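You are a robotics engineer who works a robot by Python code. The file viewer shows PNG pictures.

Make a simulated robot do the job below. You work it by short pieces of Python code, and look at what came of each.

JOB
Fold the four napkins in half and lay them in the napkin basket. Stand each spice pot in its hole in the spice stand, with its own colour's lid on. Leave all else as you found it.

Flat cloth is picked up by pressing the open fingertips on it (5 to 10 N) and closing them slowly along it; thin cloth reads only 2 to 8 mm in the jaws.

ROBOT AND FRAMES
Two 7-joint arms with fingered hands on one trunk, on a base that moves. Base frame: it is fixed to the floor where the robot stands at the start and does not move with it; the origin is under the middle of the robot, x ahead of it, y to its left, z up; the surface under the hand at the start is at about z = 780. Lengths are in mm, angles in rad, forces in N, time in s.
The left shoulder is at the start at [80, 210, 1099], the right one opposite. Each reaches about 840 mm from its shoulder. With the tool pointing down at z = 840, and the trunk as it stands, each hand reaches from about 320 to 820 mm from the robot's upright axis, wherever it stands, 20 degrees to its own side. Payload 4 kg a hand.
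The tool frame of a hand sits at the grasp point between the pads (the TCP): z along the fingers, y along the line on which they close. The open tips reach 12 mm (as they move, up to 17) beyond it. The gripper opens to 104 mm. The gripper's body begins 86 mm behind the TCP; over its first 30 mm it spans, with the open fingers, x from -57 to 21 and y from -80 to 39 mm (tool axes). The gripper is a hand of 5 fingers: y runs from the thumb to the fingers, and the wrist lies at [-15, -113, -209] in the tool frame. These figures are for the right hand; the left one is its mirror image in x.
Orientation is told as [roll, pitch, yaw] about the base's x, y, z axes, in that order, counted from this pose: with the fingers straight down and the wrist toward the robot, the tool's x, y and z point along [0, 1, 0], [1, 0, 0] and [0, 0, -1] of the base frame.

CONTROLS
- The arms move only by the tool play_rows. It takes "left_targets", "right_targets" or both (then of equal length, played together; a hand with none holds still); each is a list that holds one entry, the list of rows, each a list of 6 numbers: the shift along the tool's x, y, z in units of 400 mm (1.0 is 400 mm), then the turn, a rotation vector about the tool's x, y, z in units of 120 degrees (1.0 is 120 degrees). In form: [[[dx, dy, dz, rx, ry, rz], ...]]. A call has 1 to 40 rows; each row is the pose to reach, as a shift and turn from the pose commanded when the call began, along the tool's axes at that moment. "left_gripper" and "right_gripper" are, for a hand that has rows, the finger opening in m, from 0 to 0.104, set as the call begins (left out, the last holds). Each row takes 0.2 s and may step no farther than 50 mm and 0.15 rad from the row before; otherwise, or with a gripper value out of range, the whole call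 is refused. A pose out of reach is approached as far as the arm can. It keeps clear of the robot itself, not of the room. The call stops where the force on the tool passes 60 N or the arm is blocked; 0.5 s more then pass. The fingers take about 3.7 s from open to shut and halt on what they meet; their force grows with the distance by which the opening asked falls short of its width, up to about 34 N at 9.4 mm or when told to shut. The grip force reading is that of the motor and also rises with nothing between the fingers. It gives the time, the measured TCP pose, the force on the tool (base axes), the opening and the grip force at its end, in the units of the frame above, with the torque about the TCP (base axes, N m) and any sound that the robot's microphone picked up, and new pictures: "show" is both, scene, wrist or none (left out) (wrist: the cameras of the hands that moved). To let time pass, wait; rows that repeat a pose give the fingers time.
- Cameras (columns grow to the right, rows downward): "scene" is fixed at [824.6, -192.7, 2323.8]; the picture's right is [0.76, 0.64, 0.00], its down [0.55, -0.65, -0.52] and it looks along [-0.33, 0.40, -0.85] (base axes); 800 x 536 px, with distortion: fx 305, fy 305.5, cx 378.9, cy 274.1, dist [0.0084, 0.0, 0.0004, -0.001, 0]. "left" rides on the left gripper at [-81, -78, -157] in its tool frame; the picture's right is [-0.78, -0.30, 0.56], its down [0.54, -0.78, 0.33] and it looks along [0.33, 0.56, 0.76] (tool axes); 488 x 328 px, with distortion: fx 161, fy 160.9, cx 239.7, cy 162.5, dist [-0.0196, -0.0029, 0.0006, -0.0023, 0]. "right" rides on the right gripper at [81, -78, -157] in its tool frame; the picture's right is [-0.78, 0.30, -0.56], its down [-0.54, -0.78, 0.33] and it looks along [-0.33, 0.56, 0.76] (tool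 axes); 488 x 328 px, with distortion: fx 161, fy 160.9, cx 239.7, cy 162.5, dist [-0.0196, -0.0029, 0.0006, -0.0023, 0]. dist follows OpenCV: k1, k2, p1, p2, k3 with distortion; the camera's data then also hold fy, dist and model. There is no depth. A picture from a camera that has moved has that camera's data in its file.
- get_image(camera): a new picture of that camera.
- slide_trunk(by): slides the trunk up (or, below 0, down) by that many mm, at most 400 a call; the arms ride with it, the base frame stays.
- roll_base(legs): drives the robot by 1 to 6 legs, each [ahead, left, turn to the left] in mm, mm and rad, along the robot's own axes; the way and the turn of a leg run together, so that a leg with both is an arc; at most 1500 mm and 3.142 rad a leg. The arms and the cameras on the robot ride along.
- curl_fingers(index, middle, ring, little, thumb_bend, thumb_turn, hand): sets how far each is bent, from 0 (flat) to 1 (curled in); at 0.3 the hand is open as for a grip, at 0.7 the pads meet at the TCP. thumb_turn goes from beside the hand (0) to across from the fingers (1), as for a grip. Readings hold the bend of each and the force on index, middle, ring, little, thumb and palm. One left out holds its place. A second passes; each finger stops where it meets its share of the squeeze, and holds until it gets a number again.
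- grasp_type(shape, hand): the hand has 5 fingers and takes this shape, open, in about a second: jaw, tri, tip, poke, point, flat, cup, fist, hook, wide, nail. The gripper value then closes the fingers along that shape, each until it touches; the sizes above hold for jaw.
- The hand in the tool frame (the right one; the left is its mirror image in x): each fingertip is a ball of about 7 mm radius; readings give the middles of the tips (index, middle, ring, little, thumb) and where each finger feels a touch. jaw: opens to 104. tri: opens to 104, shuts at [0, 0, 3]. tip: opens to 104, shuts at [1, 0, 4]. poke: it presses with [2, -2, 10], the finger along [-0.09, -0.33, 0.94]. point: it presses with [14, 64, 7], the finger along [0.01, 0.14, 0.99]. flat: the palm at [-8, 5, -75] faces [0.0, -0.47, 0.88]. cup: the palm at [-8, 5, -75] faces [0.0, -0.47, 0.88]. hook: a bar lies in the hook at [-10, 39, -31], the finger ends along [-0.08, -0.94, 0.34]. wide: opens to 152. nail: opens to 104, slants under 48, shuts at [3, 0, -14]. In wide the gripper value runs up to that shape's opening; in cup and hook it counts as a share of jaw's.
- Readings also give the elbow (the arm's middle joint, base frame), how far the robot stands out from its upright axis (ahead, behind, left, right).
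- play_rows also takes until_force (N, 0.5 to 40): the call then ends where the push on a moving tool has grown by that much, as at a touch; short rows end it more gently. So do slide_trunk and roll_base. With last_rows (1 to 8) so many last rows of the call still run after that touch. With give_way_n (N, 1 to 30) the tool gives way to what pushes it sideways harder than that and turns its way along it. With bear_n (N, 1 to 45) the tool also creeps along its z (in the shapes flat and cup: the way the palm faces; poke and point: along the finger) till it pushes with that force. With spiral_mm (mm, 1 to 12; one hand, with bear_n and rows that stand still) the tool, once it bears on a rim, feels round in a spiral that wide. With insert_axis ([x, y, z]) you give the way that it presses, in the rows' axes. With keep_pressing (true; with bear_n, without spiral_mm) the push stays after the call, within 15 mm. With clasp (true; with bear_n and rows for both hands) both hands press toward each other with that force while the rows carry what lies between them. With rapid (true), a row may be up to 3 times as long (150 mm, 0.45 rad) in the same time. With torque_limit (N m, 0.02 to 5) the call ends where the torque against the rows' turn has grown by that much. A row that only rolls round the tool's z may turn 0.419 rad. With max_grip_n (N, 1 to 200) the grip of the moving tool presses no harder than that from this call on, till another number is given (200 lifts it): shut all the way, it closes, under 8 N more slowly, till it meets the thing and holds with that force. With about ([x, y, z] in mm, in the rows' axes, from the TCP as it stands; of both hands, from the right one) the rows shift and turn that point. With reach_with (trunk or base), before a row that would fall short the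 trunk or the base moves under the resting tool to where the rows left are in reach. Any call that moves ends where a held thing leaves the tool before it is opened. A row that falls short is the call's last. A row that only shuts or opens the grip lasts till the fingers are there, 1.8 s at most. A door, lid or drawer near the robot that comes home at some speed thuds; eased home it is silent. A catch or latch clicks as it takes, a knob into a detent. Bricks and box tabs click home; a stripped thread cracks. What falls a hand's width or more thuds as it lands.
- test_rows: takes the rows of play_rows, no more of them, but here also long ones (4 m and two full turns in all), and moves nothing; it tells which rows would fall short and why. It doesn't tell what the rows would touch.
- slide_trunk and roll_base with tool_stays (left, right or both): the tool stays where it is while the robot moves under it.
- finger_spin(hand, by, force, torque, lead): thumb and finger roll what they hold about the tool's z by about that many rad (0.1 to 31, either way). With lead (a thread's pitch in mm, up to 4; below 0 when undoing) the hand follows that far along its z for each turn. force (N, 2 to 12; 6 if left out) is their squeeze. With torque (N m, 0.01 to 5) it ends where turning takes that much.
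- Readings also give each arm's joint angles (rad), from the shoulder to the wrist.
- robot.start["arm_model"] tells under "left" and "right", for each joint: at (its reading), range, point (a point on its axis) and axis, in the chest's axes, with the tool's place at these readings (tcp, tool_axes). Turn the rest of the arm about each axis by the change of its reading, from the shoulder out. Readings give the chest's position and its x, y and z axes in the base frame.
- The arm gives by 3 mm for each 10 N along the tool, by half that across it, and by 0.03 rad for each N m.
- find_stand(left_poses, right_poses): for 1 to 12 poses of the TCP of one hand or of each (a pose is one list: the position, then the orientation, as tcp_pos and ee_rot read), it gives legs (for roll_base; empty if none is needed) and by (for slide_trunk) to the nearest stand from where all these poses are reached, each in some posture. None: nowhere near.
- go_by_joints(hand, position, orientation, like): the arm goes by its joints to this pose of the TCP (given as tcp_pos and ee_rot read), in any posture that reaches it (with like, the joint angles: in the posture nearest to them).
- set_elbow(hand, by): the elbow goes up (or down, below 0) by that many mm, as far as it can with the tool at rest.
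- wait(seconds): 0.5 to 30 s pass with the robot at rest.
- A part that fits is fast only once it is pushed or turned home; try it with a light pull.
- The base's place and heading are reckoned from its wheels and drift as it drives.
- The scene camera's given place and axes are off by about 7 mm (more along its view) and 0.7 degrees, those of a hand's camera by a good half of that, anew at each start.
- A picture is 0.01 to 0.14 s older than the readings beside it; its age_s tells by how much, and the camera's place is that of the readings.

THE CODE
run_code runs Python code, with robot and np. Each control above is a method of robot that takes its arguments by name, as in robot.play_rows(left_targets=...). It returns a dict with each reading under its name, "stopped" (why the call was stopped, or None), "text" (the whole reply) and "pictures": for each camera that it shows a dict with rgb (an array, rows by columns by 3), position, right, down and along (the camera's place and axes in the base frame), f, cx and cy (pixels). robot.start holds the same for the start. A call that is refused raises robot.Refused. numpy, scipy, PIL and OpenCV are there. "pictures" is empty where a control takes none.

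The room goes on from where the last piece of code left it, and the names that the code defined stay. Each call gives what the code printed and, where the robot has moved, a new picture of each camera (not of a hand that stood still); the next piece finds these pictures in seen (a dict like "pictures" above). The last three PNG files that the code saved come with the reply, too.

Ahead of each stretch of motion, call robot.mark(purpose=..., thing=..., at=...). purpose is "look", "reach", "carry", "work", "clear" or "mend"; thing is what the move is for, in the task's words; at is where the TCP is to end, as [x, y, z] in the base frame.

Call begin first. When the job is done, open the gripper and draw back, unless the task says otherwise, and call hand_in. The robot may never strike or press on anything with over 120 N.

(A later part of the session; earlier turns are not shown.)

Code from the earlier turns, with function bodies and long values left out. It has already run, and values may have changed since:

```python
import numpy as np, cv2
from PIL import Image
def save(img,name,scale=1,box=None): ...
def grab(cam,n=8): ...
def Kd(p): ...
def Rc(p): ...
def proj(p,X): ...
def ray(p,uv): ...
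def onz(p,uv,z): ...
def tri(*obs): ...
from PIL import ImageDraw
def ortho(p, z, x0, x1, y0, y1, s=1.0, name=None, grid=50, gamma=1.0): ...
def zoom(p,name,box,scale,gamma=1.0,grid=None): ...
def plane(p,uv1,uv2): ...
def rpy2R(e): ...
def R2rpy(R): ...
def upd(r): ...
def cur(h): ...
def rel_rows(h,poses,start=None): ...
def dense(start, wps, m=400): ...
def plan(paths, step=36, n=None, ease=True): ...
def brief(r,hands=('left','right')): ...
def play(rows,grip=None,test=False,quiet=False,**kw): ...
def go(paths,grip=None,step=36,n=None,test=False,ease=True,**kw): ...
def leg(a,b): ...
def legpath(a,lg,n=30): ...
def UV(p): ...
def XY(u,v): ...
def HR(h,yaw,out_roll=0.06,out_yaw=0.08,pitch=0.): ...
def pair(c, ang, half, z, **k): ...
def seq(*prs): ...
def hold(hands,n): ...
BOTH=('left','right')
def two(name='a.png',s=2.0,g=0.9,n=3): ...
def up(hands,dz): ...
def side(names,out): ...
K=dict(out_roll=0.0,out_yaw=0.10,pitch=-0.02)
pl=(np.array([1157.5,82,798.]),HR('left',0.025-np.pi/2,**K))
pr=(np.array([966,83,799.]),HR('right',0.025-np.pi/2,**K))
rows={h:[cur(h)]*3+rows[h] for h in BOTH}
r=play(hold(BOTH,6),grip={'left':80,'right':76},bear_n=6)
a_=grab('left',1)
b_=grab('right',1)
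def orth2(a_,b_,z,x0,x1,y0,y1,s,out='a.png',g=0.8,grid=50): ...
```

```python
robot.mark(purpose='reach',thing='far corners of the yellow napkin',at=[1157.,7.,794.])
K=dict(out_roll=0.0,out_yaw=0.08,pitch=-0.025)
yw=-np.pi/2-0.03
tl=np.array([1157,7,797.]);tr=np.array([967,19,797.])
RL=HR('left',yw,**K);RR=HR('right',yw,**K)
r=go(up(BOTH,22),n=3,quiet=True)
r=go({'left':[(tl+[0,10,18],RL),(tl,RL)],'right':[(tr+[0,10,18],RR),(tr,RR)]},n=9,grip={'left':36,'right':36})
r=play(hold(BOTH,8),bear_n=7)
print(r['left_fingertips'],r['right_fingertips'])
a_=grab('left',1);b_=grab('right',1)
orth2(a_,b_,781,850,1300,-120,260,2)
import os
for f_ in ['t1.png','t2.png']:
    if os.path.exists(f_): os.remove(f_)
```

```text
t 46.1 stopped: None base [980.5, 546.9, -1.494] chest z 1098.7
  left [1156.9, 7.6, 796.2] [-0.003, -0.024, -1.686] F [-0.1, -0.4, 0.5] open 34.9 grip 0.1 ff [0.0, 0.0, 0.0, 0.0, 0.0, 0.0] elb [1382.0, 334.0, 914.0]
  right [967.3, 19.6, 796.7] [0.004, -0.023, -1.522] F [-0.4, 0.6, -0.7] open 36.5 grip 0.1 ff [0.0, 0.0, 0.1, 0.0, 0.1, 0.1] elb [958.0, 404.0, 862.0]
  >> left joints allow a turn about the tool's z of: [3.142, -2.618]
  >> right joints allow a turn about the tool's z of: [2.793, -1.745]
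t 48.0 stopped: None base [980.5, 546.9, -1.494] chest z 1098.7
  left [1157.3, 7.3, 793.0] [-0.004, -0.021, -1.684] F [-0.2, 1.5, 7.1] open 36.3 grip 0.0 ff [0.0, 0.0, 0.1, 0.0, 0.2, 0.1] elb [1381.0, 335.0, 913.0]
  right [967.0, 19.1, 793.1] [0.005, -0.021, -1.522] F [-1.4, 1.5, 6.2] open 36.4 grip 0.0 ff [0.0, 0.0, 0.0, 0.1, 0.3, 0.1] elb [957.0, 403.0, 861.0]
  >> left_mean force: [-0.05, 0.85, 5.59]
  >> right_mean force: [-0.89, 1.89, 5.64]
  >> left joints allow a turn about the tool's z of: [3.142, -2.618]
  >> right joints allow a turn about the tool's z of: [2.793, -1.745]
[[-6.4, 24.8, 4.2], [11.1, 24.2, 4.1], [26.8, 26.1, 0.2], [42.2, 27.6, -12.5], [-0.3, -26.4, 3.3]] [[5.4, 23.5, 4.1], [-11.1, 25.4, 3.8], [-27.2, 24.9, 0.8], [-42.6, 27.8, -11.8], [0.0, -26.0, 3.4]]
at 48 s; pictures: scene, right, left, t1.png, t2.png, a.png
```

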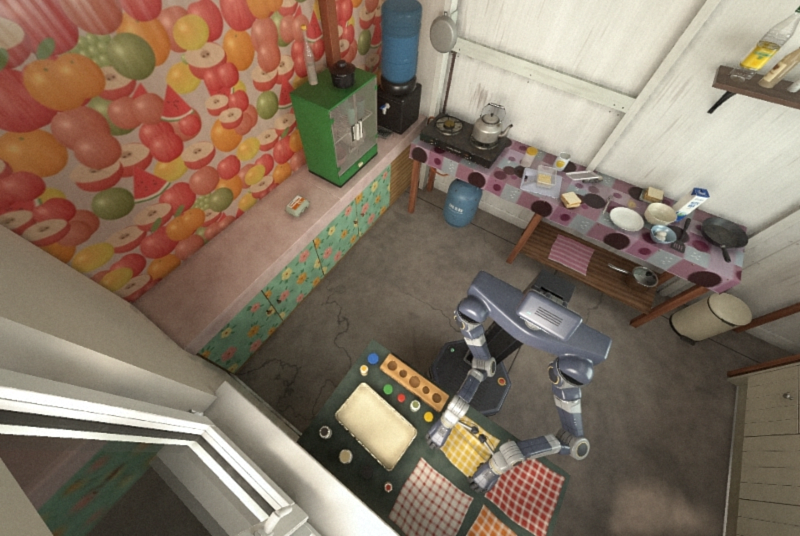

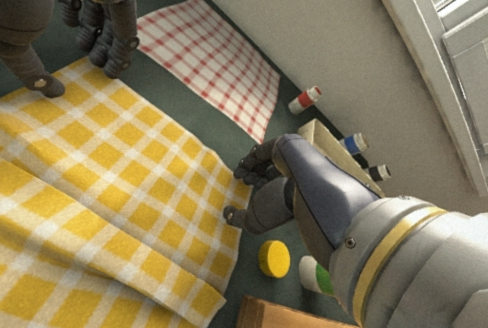

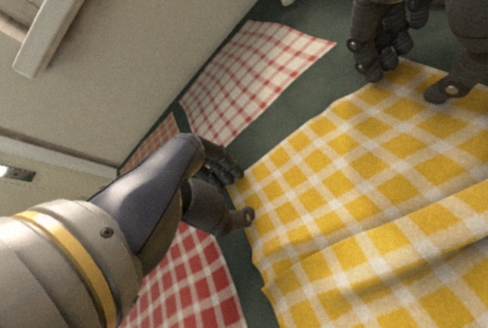

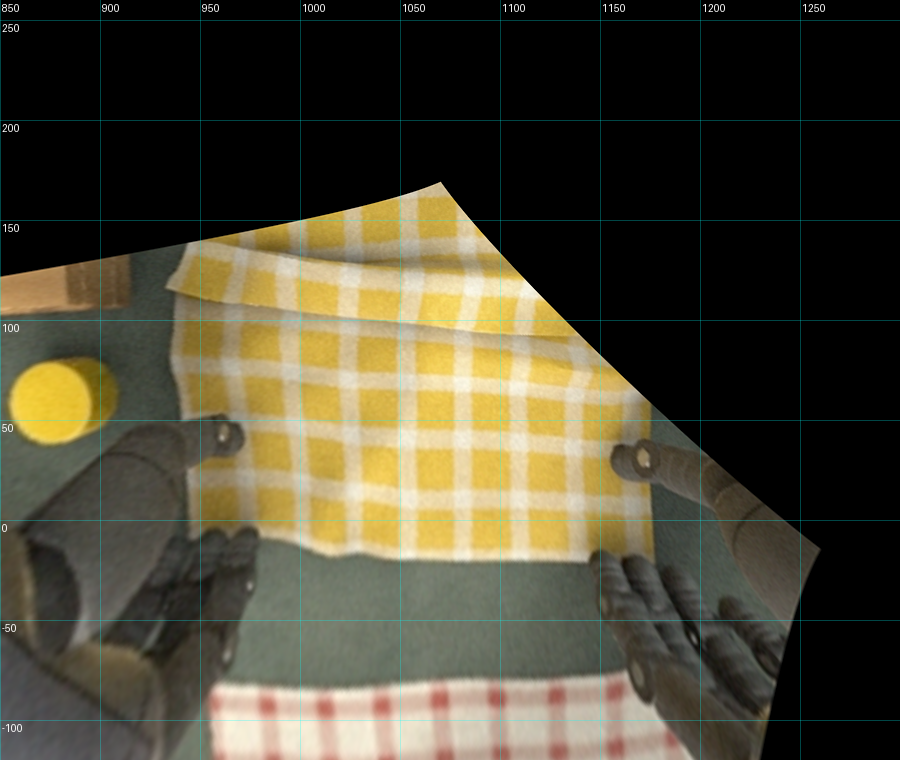

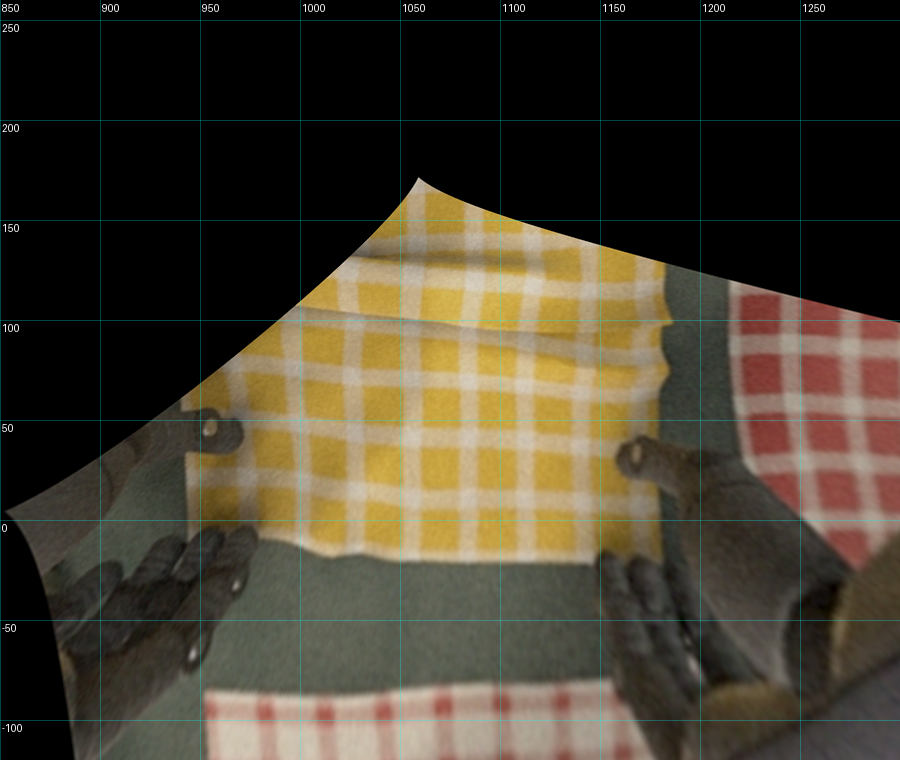

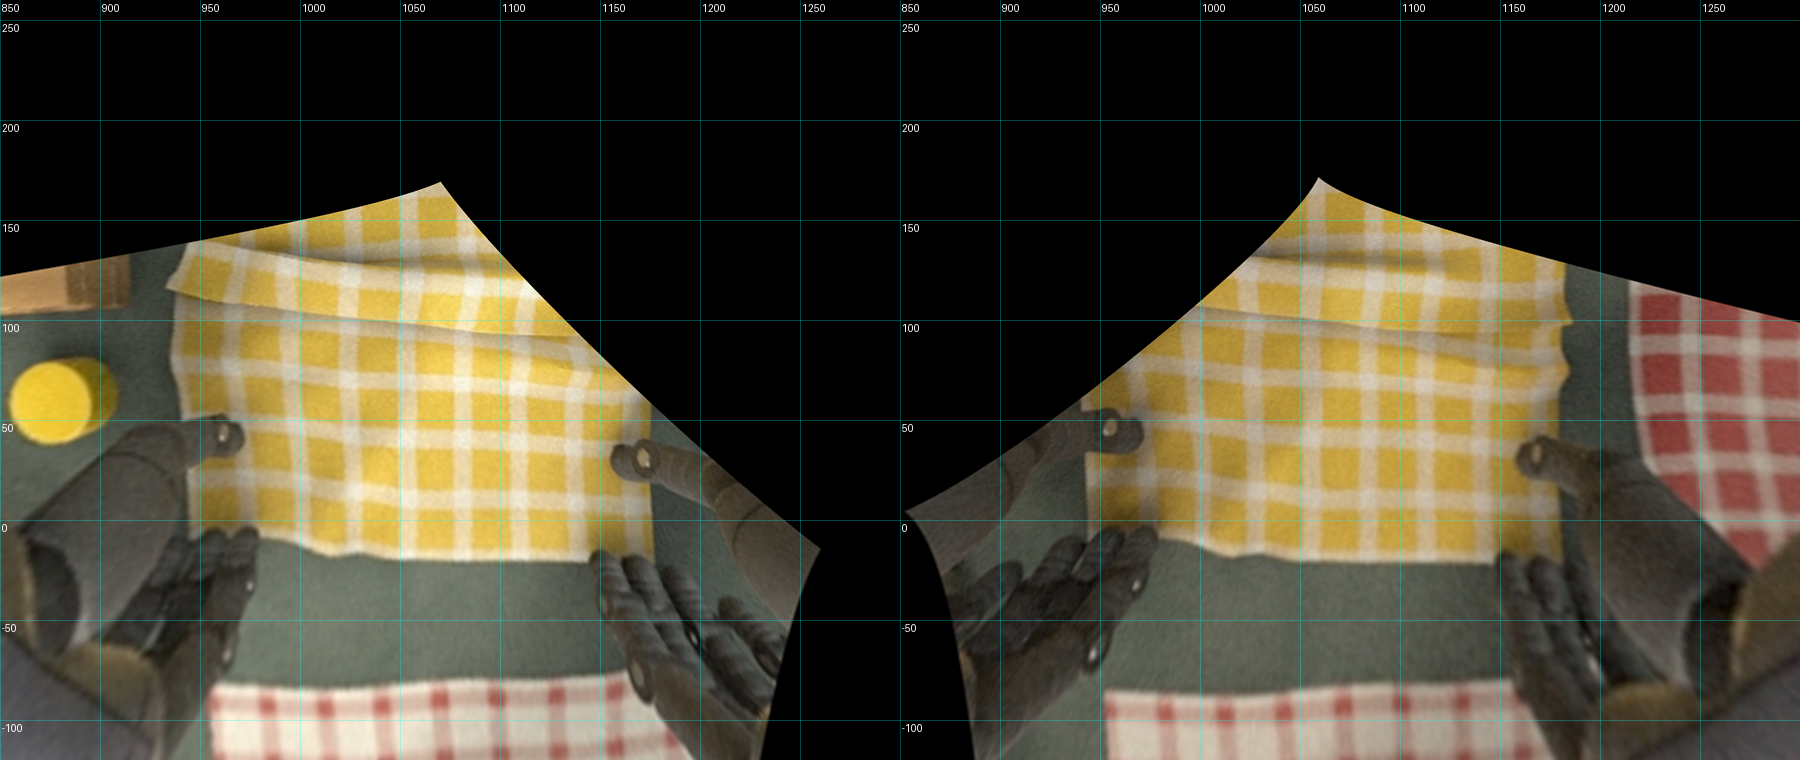

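```python
def orthoI(p,z,x0,x1,y0,y1,s=1.0,grid=50,gamma=0.8):
    I=Image.fromarray(ortho(p,z,x0,x1,y0,y1,s,None,gamma=gamma));d=ImageDraw.Draw(I,'RGBA')
    if grid:
        for x in range(int(np.ceil(x0/grid))*grid,int(x1),grid):
            d.line([((x-x0)*s,0),((x-x0)*s,I.height)],fill=(0,255,255,70)); d.text(((x-x0)*s+2,2),str(x),fill=(255,255,255))
        for y in range(int(np.ceil(y0/grid))*grid,int(y1),grid):
            d.line([(0,(y1-y)*s),(I.width,(y1-y)*s)],fill=(0,255,255,70)); d.text((2,(y1-y)*s+2),str(y),fill=(255,255,255))
    return I
def orth2(a_,b_,z,x0,x1,y0,y1,s,out='a.png',g=0.8,grid=50):
    side([orthoI(b_,z,x0,x1,y0,y1,s,grid,g),orthoI(a_,z,x0,x1,y0,y1,s,grid,g)],out)
def tips(out='b.png'):
    a=grab('left',1);b=grab('right',1)
    side([zoom(a,None,(190,0,488,250),3,0.7),zoom(b,None,(0,0,298,250),3,0.7)],out); return a,b
robot.mark(purpose='work',thing='pinch the far corners of the yellow napkin',at=[1157.,7.,793.])
r=play(hold(BOTH,1),grip={'left':0,'right':0},bear_n=7)
print(r['left_fingertips'],r['right_fingertips'])
a_,b_=tips()
```

```text
t 50.7 stopped: stopped in row 1 (right hand): the held thing left the tool; the commanded pose is now the measured one base [980.5, 546.9, -1.494] chest z 1098.6
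  left [1157.9, 7.3, 791.1] [-0.004, -0.019, -1.684] F [0.6, 2.1, 2.5] open 0.0 grip 34.0 ff [0.1, 0.1, 0.0, 0.0, 0.0, 0.0] elb [1381.0, 335.0, 912.0]
  right [966.7, 19.5, 791.6] [0.002, -0.023, -1.522] F [-2.3, 0.1, 1.7] open 0.0 grip 33.9 ff [0.1, 0.1, 0.0, 0.0, 0.1, 0.0] elb [955.0, 405.0, 860.0]
  >> left joints allow a turn about the tool's z of: [3.142, -2.618]
  >> right joints allow a turn about the tool's z of: [2.793, -1.745]
  >> stopped in row 1 (right hand): the held thing left the tool; the commanded pose is now the measured one
[[-6.7, -1.9, 2.7], [10.1, -4.1, 2.4], [27.2, 0.4, 1.5], [42.0, 1.1, -12.3], [1.4, -5.4, 0.4]] [[6.7, -2.8, 2.1], [-10.7, -3.3, 2.9], [-27.2, -1.7, 0.5], [-42.9, 2.3, -12.2], [-2.2, -5.9, 0.0]]
at 51 s; pictures: scene, right, left, b.png
```

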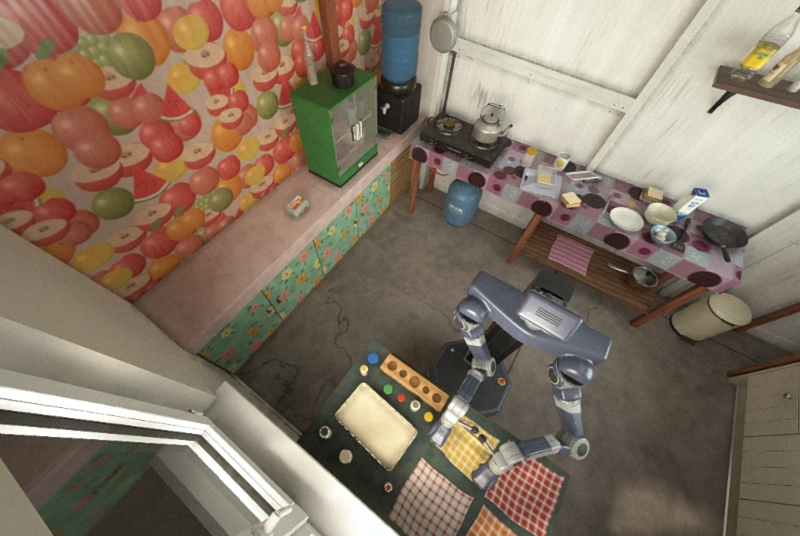

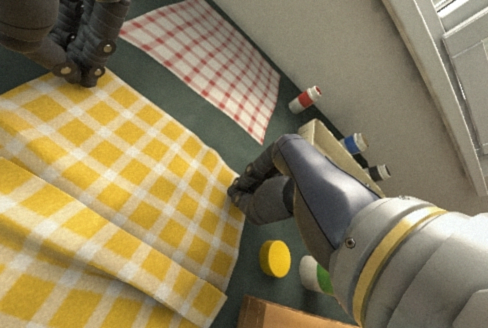

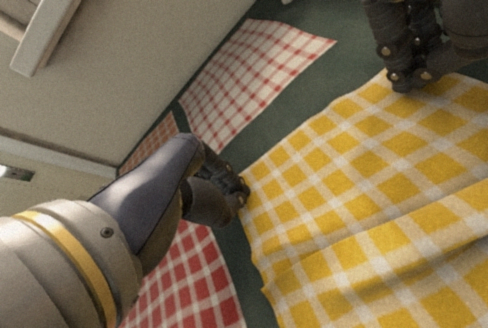

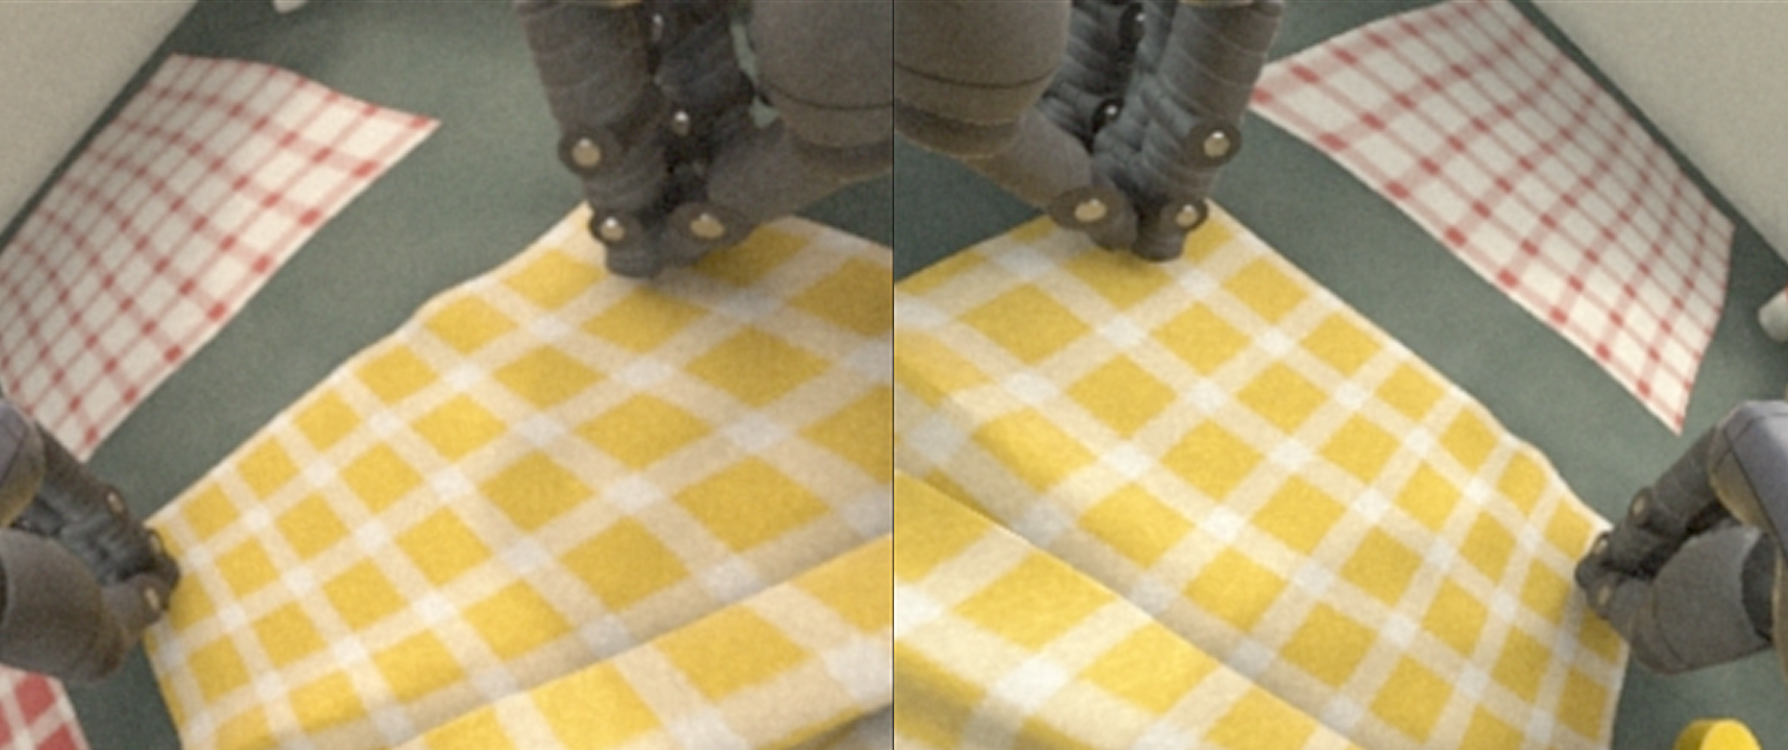

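```python
robot.mark(purpose='mend',thing='draw the yellow napkin flat',at=[1157.,-40.,792.])
r=play(hold(BOTH,3),bear_n=6,quiet=True)
r=go({'left':[(cur('left')[0]+[0,-45,0],cur('left')[1])],'right':[(cur('right')[0]+[0,-55,0],cur('right')[1])]},n=10,bear_n=6)
a_,b_=tips()
S_=grab('scene',4)
side([orthoI(b_,781,850,1300,-120,260,1.5),orthoI(a_,781,850,1300,-120,260,1.5),orthoI(S_,781,850,1300,-120,260,1.5)],'a.png')
```

```text
t 53.8 stopped: None base [980.5, 546.9, -1.494] chest z 1098.7
  left [1156.6, -36.4, 790.9] [-0.007, -0.019, -1.686] F [-0.2, 4.9, 5.6] open 0.0 grip 33.9 ff [0.0, 0.1, 0.0, 0.0, 0.0, 0.0] elb [1368.0, 306.0, 925.0]
  right [966.7, -34.1, 791.1] [0.002, -0.023, -1.522] F [-0.8, 4.9, 4.7] open 0.0 grip 34.1 ff [0.0, 0.0, 0.0, 0.0, 0.0, 0.1] elb [966.0, 360.0, 882.0]
  >> left joints allow a turn about the tool's z of: [1.92, -2.269]
  >> right joints allow a turn about the tool's z of: [1.92, -2.269]
at 54 s; pictures: scene, right, left, b.png
```

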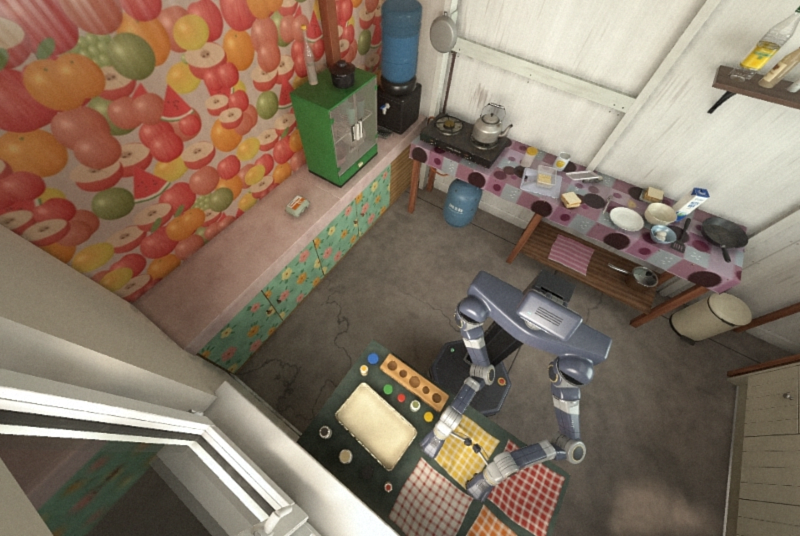

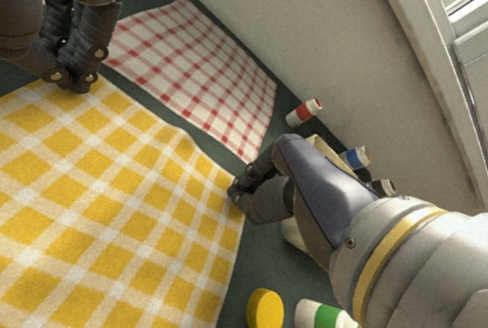

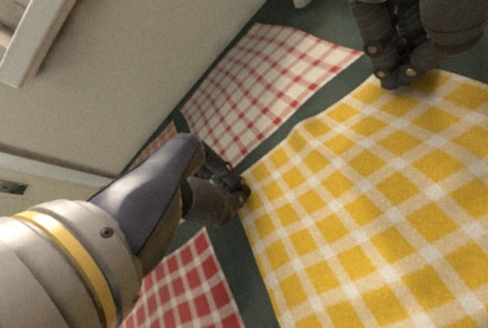

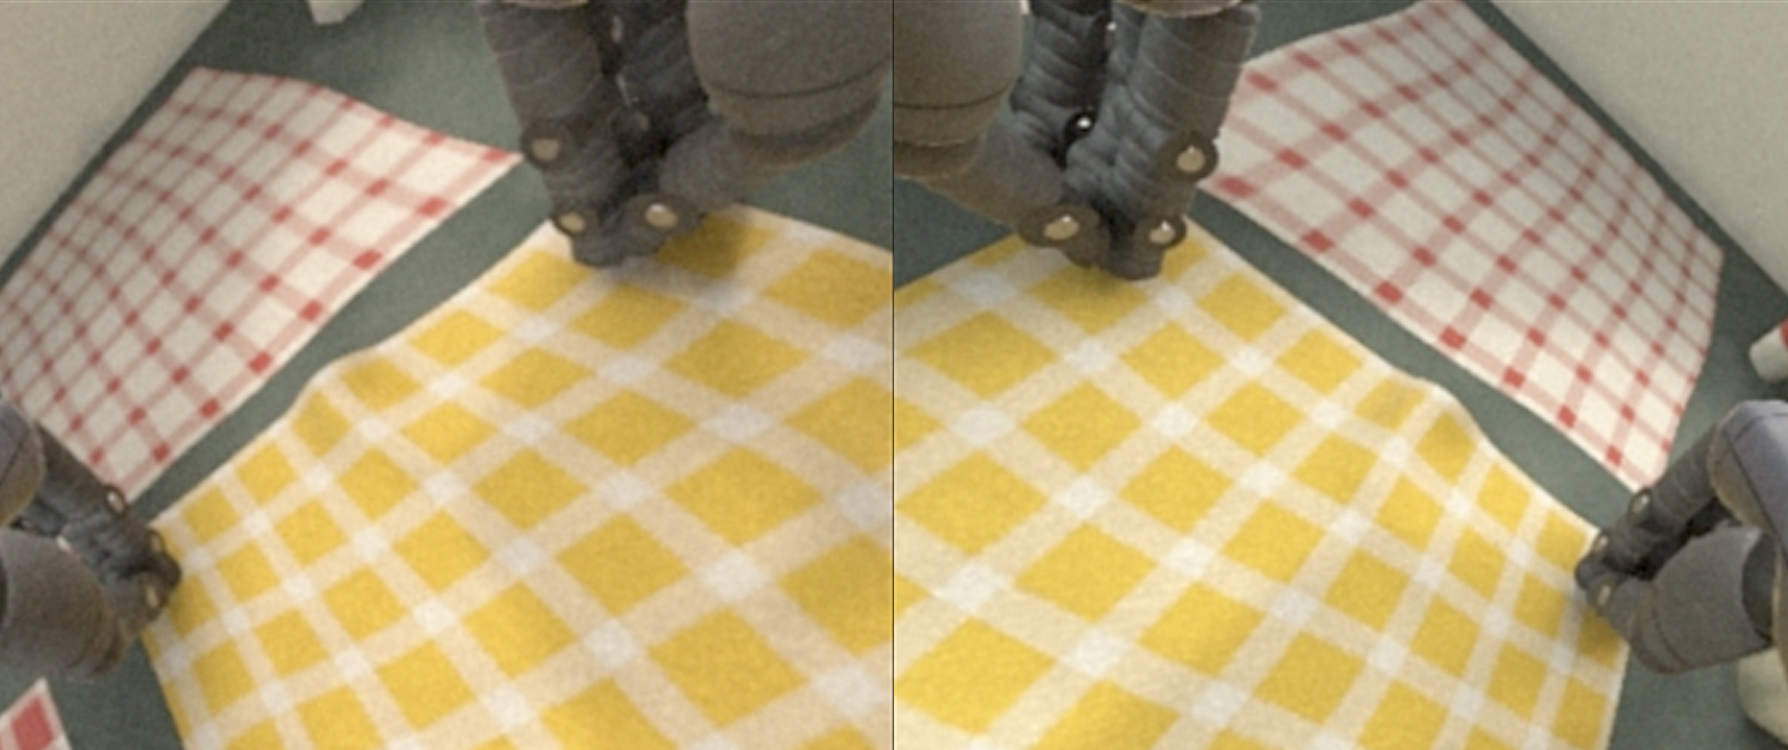

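```python
import os,time
print(os.listdir('.'),time.time()-os.path.getmtime('a.png'))
side([orthoI(b_,781,850,1300,-120,260,1.4),orthoI(a_,781,850,1300,-120,260,1.4),orthoI(S_,781,850,1300,-120,260,1.4)],'c.png')
```

```text
['now.json', '.link', '.new', 'a.png', '.mark', 'c.png', '.shown', 'printed.txt', 'pics', 'b.png'] 13.684025287628174
at 54 s; pictures: c.png
```

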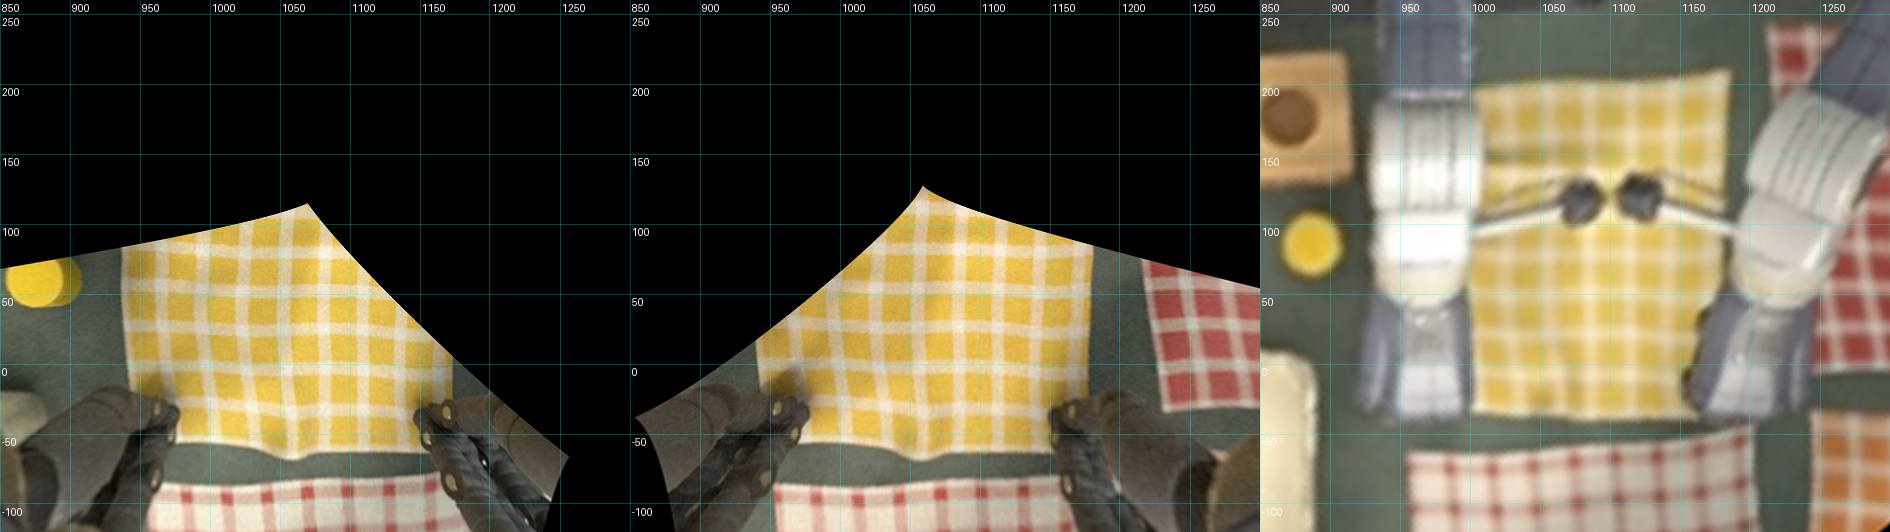

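```python
robot.mark(purpose='reach',thing='middle line of the yellow napkin',at=[1153.,60.,794.])
K=dict(out_roll=0.0,out_yaw=0.13,pitch=-0.015)
c=np.array([1058,61.]);ang=-0.005
r=go(up(BOTH,14),n=2,quiet=True)
r=go(seq(pair(c+[0,-45],ang,95.5,816,**K),pair(c+[0,-3],ang,95.5,808,**K),pair(c,ang,95.5,797,**K)),n=11,grip={'left':58,'right':58})
r=play(hold(BOTH,8),bear_n=7)
print(r['left_fingertips'],r['right_fingertips'])
a0=grab('left',1);b0=grab('right',1)
robot.mark(purpose='work',thing='pinch the yellow napkin on its middle line',at=[1153.,60.,793.])
r=play(hold(BOTH,1),grip={'left':0,'right':0},bear_n=7,max_grip_n=6)
print(r['left_fingertips'],r['right_fingertips'])
a_,b_=tips()
orth2(a0,b0,781,850,1300,-120,260,2,'c.png')
```

```text
t 57.4 stopped: None base [980.5, 546.9, -1.494] chest z 1098.8
  left [1154.4, 61.0, 796.7] [0.002, -0.014, -1.702] F [-0.3, -0.1, 1.3] open 59.4 grip 0.1 ff [0.1, 0.1, 0.0, 0.0, 0.0, 0.0] elb [1388.0, 368.0, 897.0]
  right [963.2, 62.0, 795.8] [0.002, -0.016, -1.445] F [-0.2, 0.9, -1.1] open 59.6 grip 0.0 ff [0.1, 0.1, 0.0, 0.0, 0.0, 0.0] elb [933.0, 431.0, 842.0]
  >> left joints allow a turn about the tool's z of: [3.491, -1.047]
  >> right joints allow a turn about the tool's z of: [2.967, -1.396]
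t 59.5 stopped: None base [980.5, 546.9, -1.494] chest z 1098.8
  left [1154.1, 61.1, 792.5] [0.002, -0.012, -1.702] F [0.2, 0.0, 6.9] open 58.9 grip 0.1 ff [0.0, 0.0, 0.0, 0.0, 0.1, 0.1] elb [1386.0, 369.0, 895.0]
  right [963.2, 62.0, 792.8] [0.004, -0.012, -1.445] F [-1.1, 1.5, 7.2] open 58.7 grip 0.1 ff [0.0, 0.0, 0.1, 0.0, 0.1, 0.0] elb [932.0, 431.0, 841.0]
  >> left_mean force: [0.01, 0.03, 4.75]
  >> right_mean force: [-1.11, 0.88, 6.13]
  >> left joints allow a turn about the tool's z of: [3.491, -1.047]
  >> right joints allow a turn about the tool's z of: [2.967, -3.84]
[[-5.6, 36.9, 4.2], [11.0, 35.6, 4.0], [27.5, 35.8, 0.3], [43.4, 38.7, -12.1], [-0.1, -36.6, 3.0]] [[5.8, 37.1, 4.1], [-10.6, 35.9, 4.3], [-26.9, 35.9, 0.1], [-42.6, 37.6, -11.5], [-0.6, -38.3, 2.6]]
t 62.8 stopped: None base [980.5, 547.1, -1.494] chest z 1098.8
  left [1153.7, 62.0, 792.3] [0.002, -0.011, -1.702] F [0.7, 3.1, 7.4] open 12.6 grip 6.0 ff [0.1, 0.1, 0.0, 0.1, 0.1, 0.0] elb [1386.0, 369.0, 895.0]
  right [963.3, 64.1, 792.5] [0.004, -0.01, -1.445] F [-0.6, 4.2, 7.0] open 6.7 grip 5.8 ff [0.1, 0.1, 0.0, 0.1, 0.0, 0.1] elb [931.0, 431.0, 841.0]
  >> left joints allow a turn about the tool's z of: [3.491, -1.047]
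  >> right joints allow a turn about the tool's z of: [2.967, -3.84]
[[-5.8, 2.9, 3.6], [11.1, 10.2, 2.7], [26.8, 4.2, -0.1], [42.9, 6.5, -11.9], [-0.1, -20.8, 3.1]] [[5.9, 1.0, 2.2], [-10.9, -1.2, 3.2], [-27.6, -0.9, 1.0], [-43.3, 2.3, -12.8], [0.3, -25.0, 3.0]]
at 64 s; pictures: scene, right, left, b.png, c.png
```

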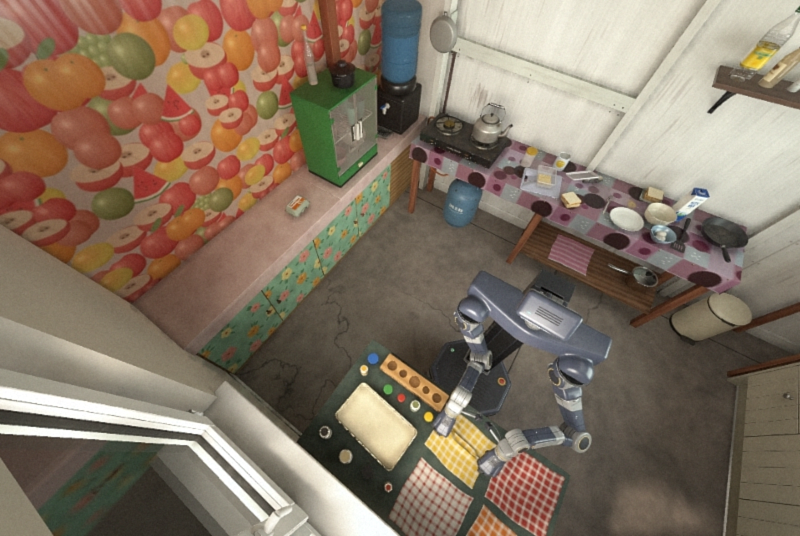

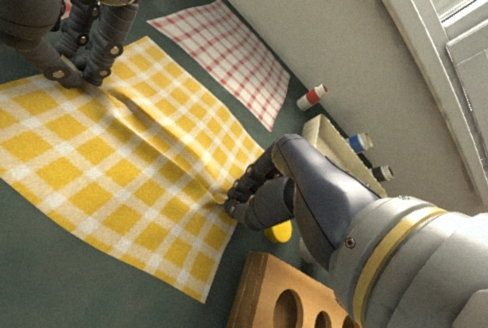

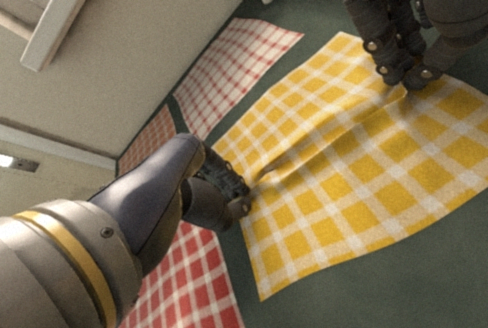

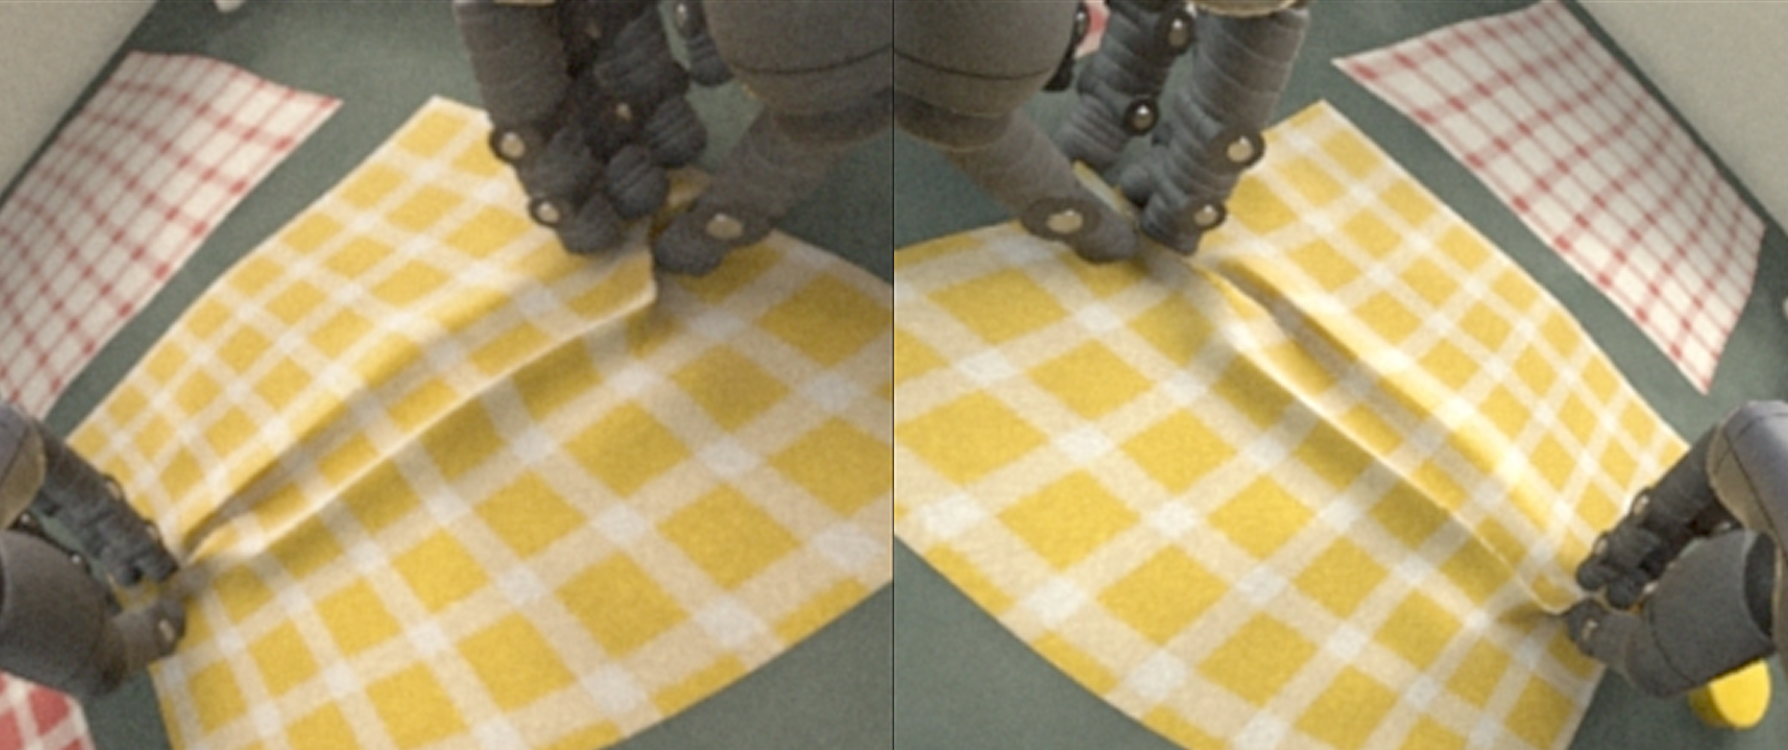

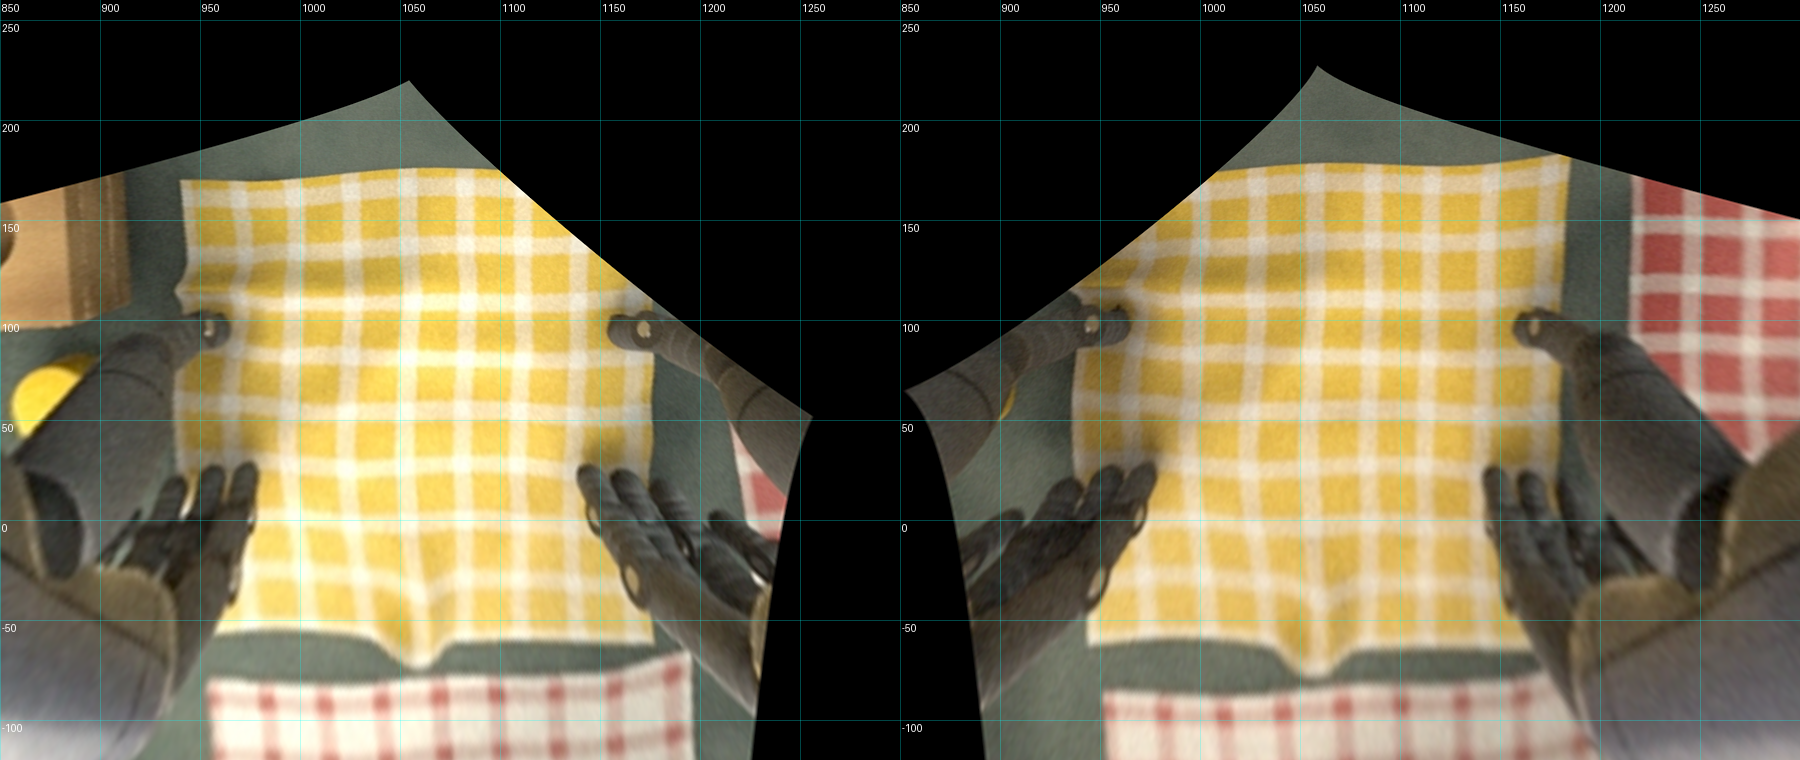

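```python
r=play(hold(BOTH,5),grip={'left':0,'right':0},bear_n=3,max_grip_n=10)
print(r['left_fingertips'],r['right_fingertips'])
a_,b_=tips()
orth2(a_,b_,781,850,1300,-120,260,2,'a.png')
```

```text
t 64.9 stopped: None base [980.5, 546.9, -1.494] chest z 1098.7
  left [1153.7, 60.9, 792.2] [0.002, -0.014, -1.702] F [0.1, 1.2, 2.4] open 0.6 grip 9.7 ff [0.1, 0.0, 0.0, 0.0, 0.1, 0.1] elb [1386.0, 370.0, 894.0]
  right [963.0, 62.6, 792.9] [0.002, -0.014, -1.445] F [-1.1, 2.4, 3.0] open 0.0 grip 9.7 ff [0.0, 0.0, 0.0, 0.0, 0.1, 0.1] elb [931.0, 432.0, 840.0]
  >> left_mean force: [-0.36, 1.4, 3.46]
  >> right_mean force: [-0.93, 2.96, 4.1]
  >> left joints allow a turn about the tool's z of: [3.491, -1.047]
  >> right joints allow a turn about the tool's z of: [2.967, -1.396]
[[-7.0, 0.3, 3.1], [10.7, -1.0, 2.8], [26.5, 0.0, -0.2], [42.7, 1.9, -12.8], [-0.9, -12.0, 1.8]] [[6.0, -3.8, 1.7], [-11.3, -2.5, 3.1], [-27.6, -0.9, 1.0], [-43.3, 2.3, -12.8], [1.4, -17.2, 2.9]]
at 65 s; pictures: scene, left, b.png, a.png
```

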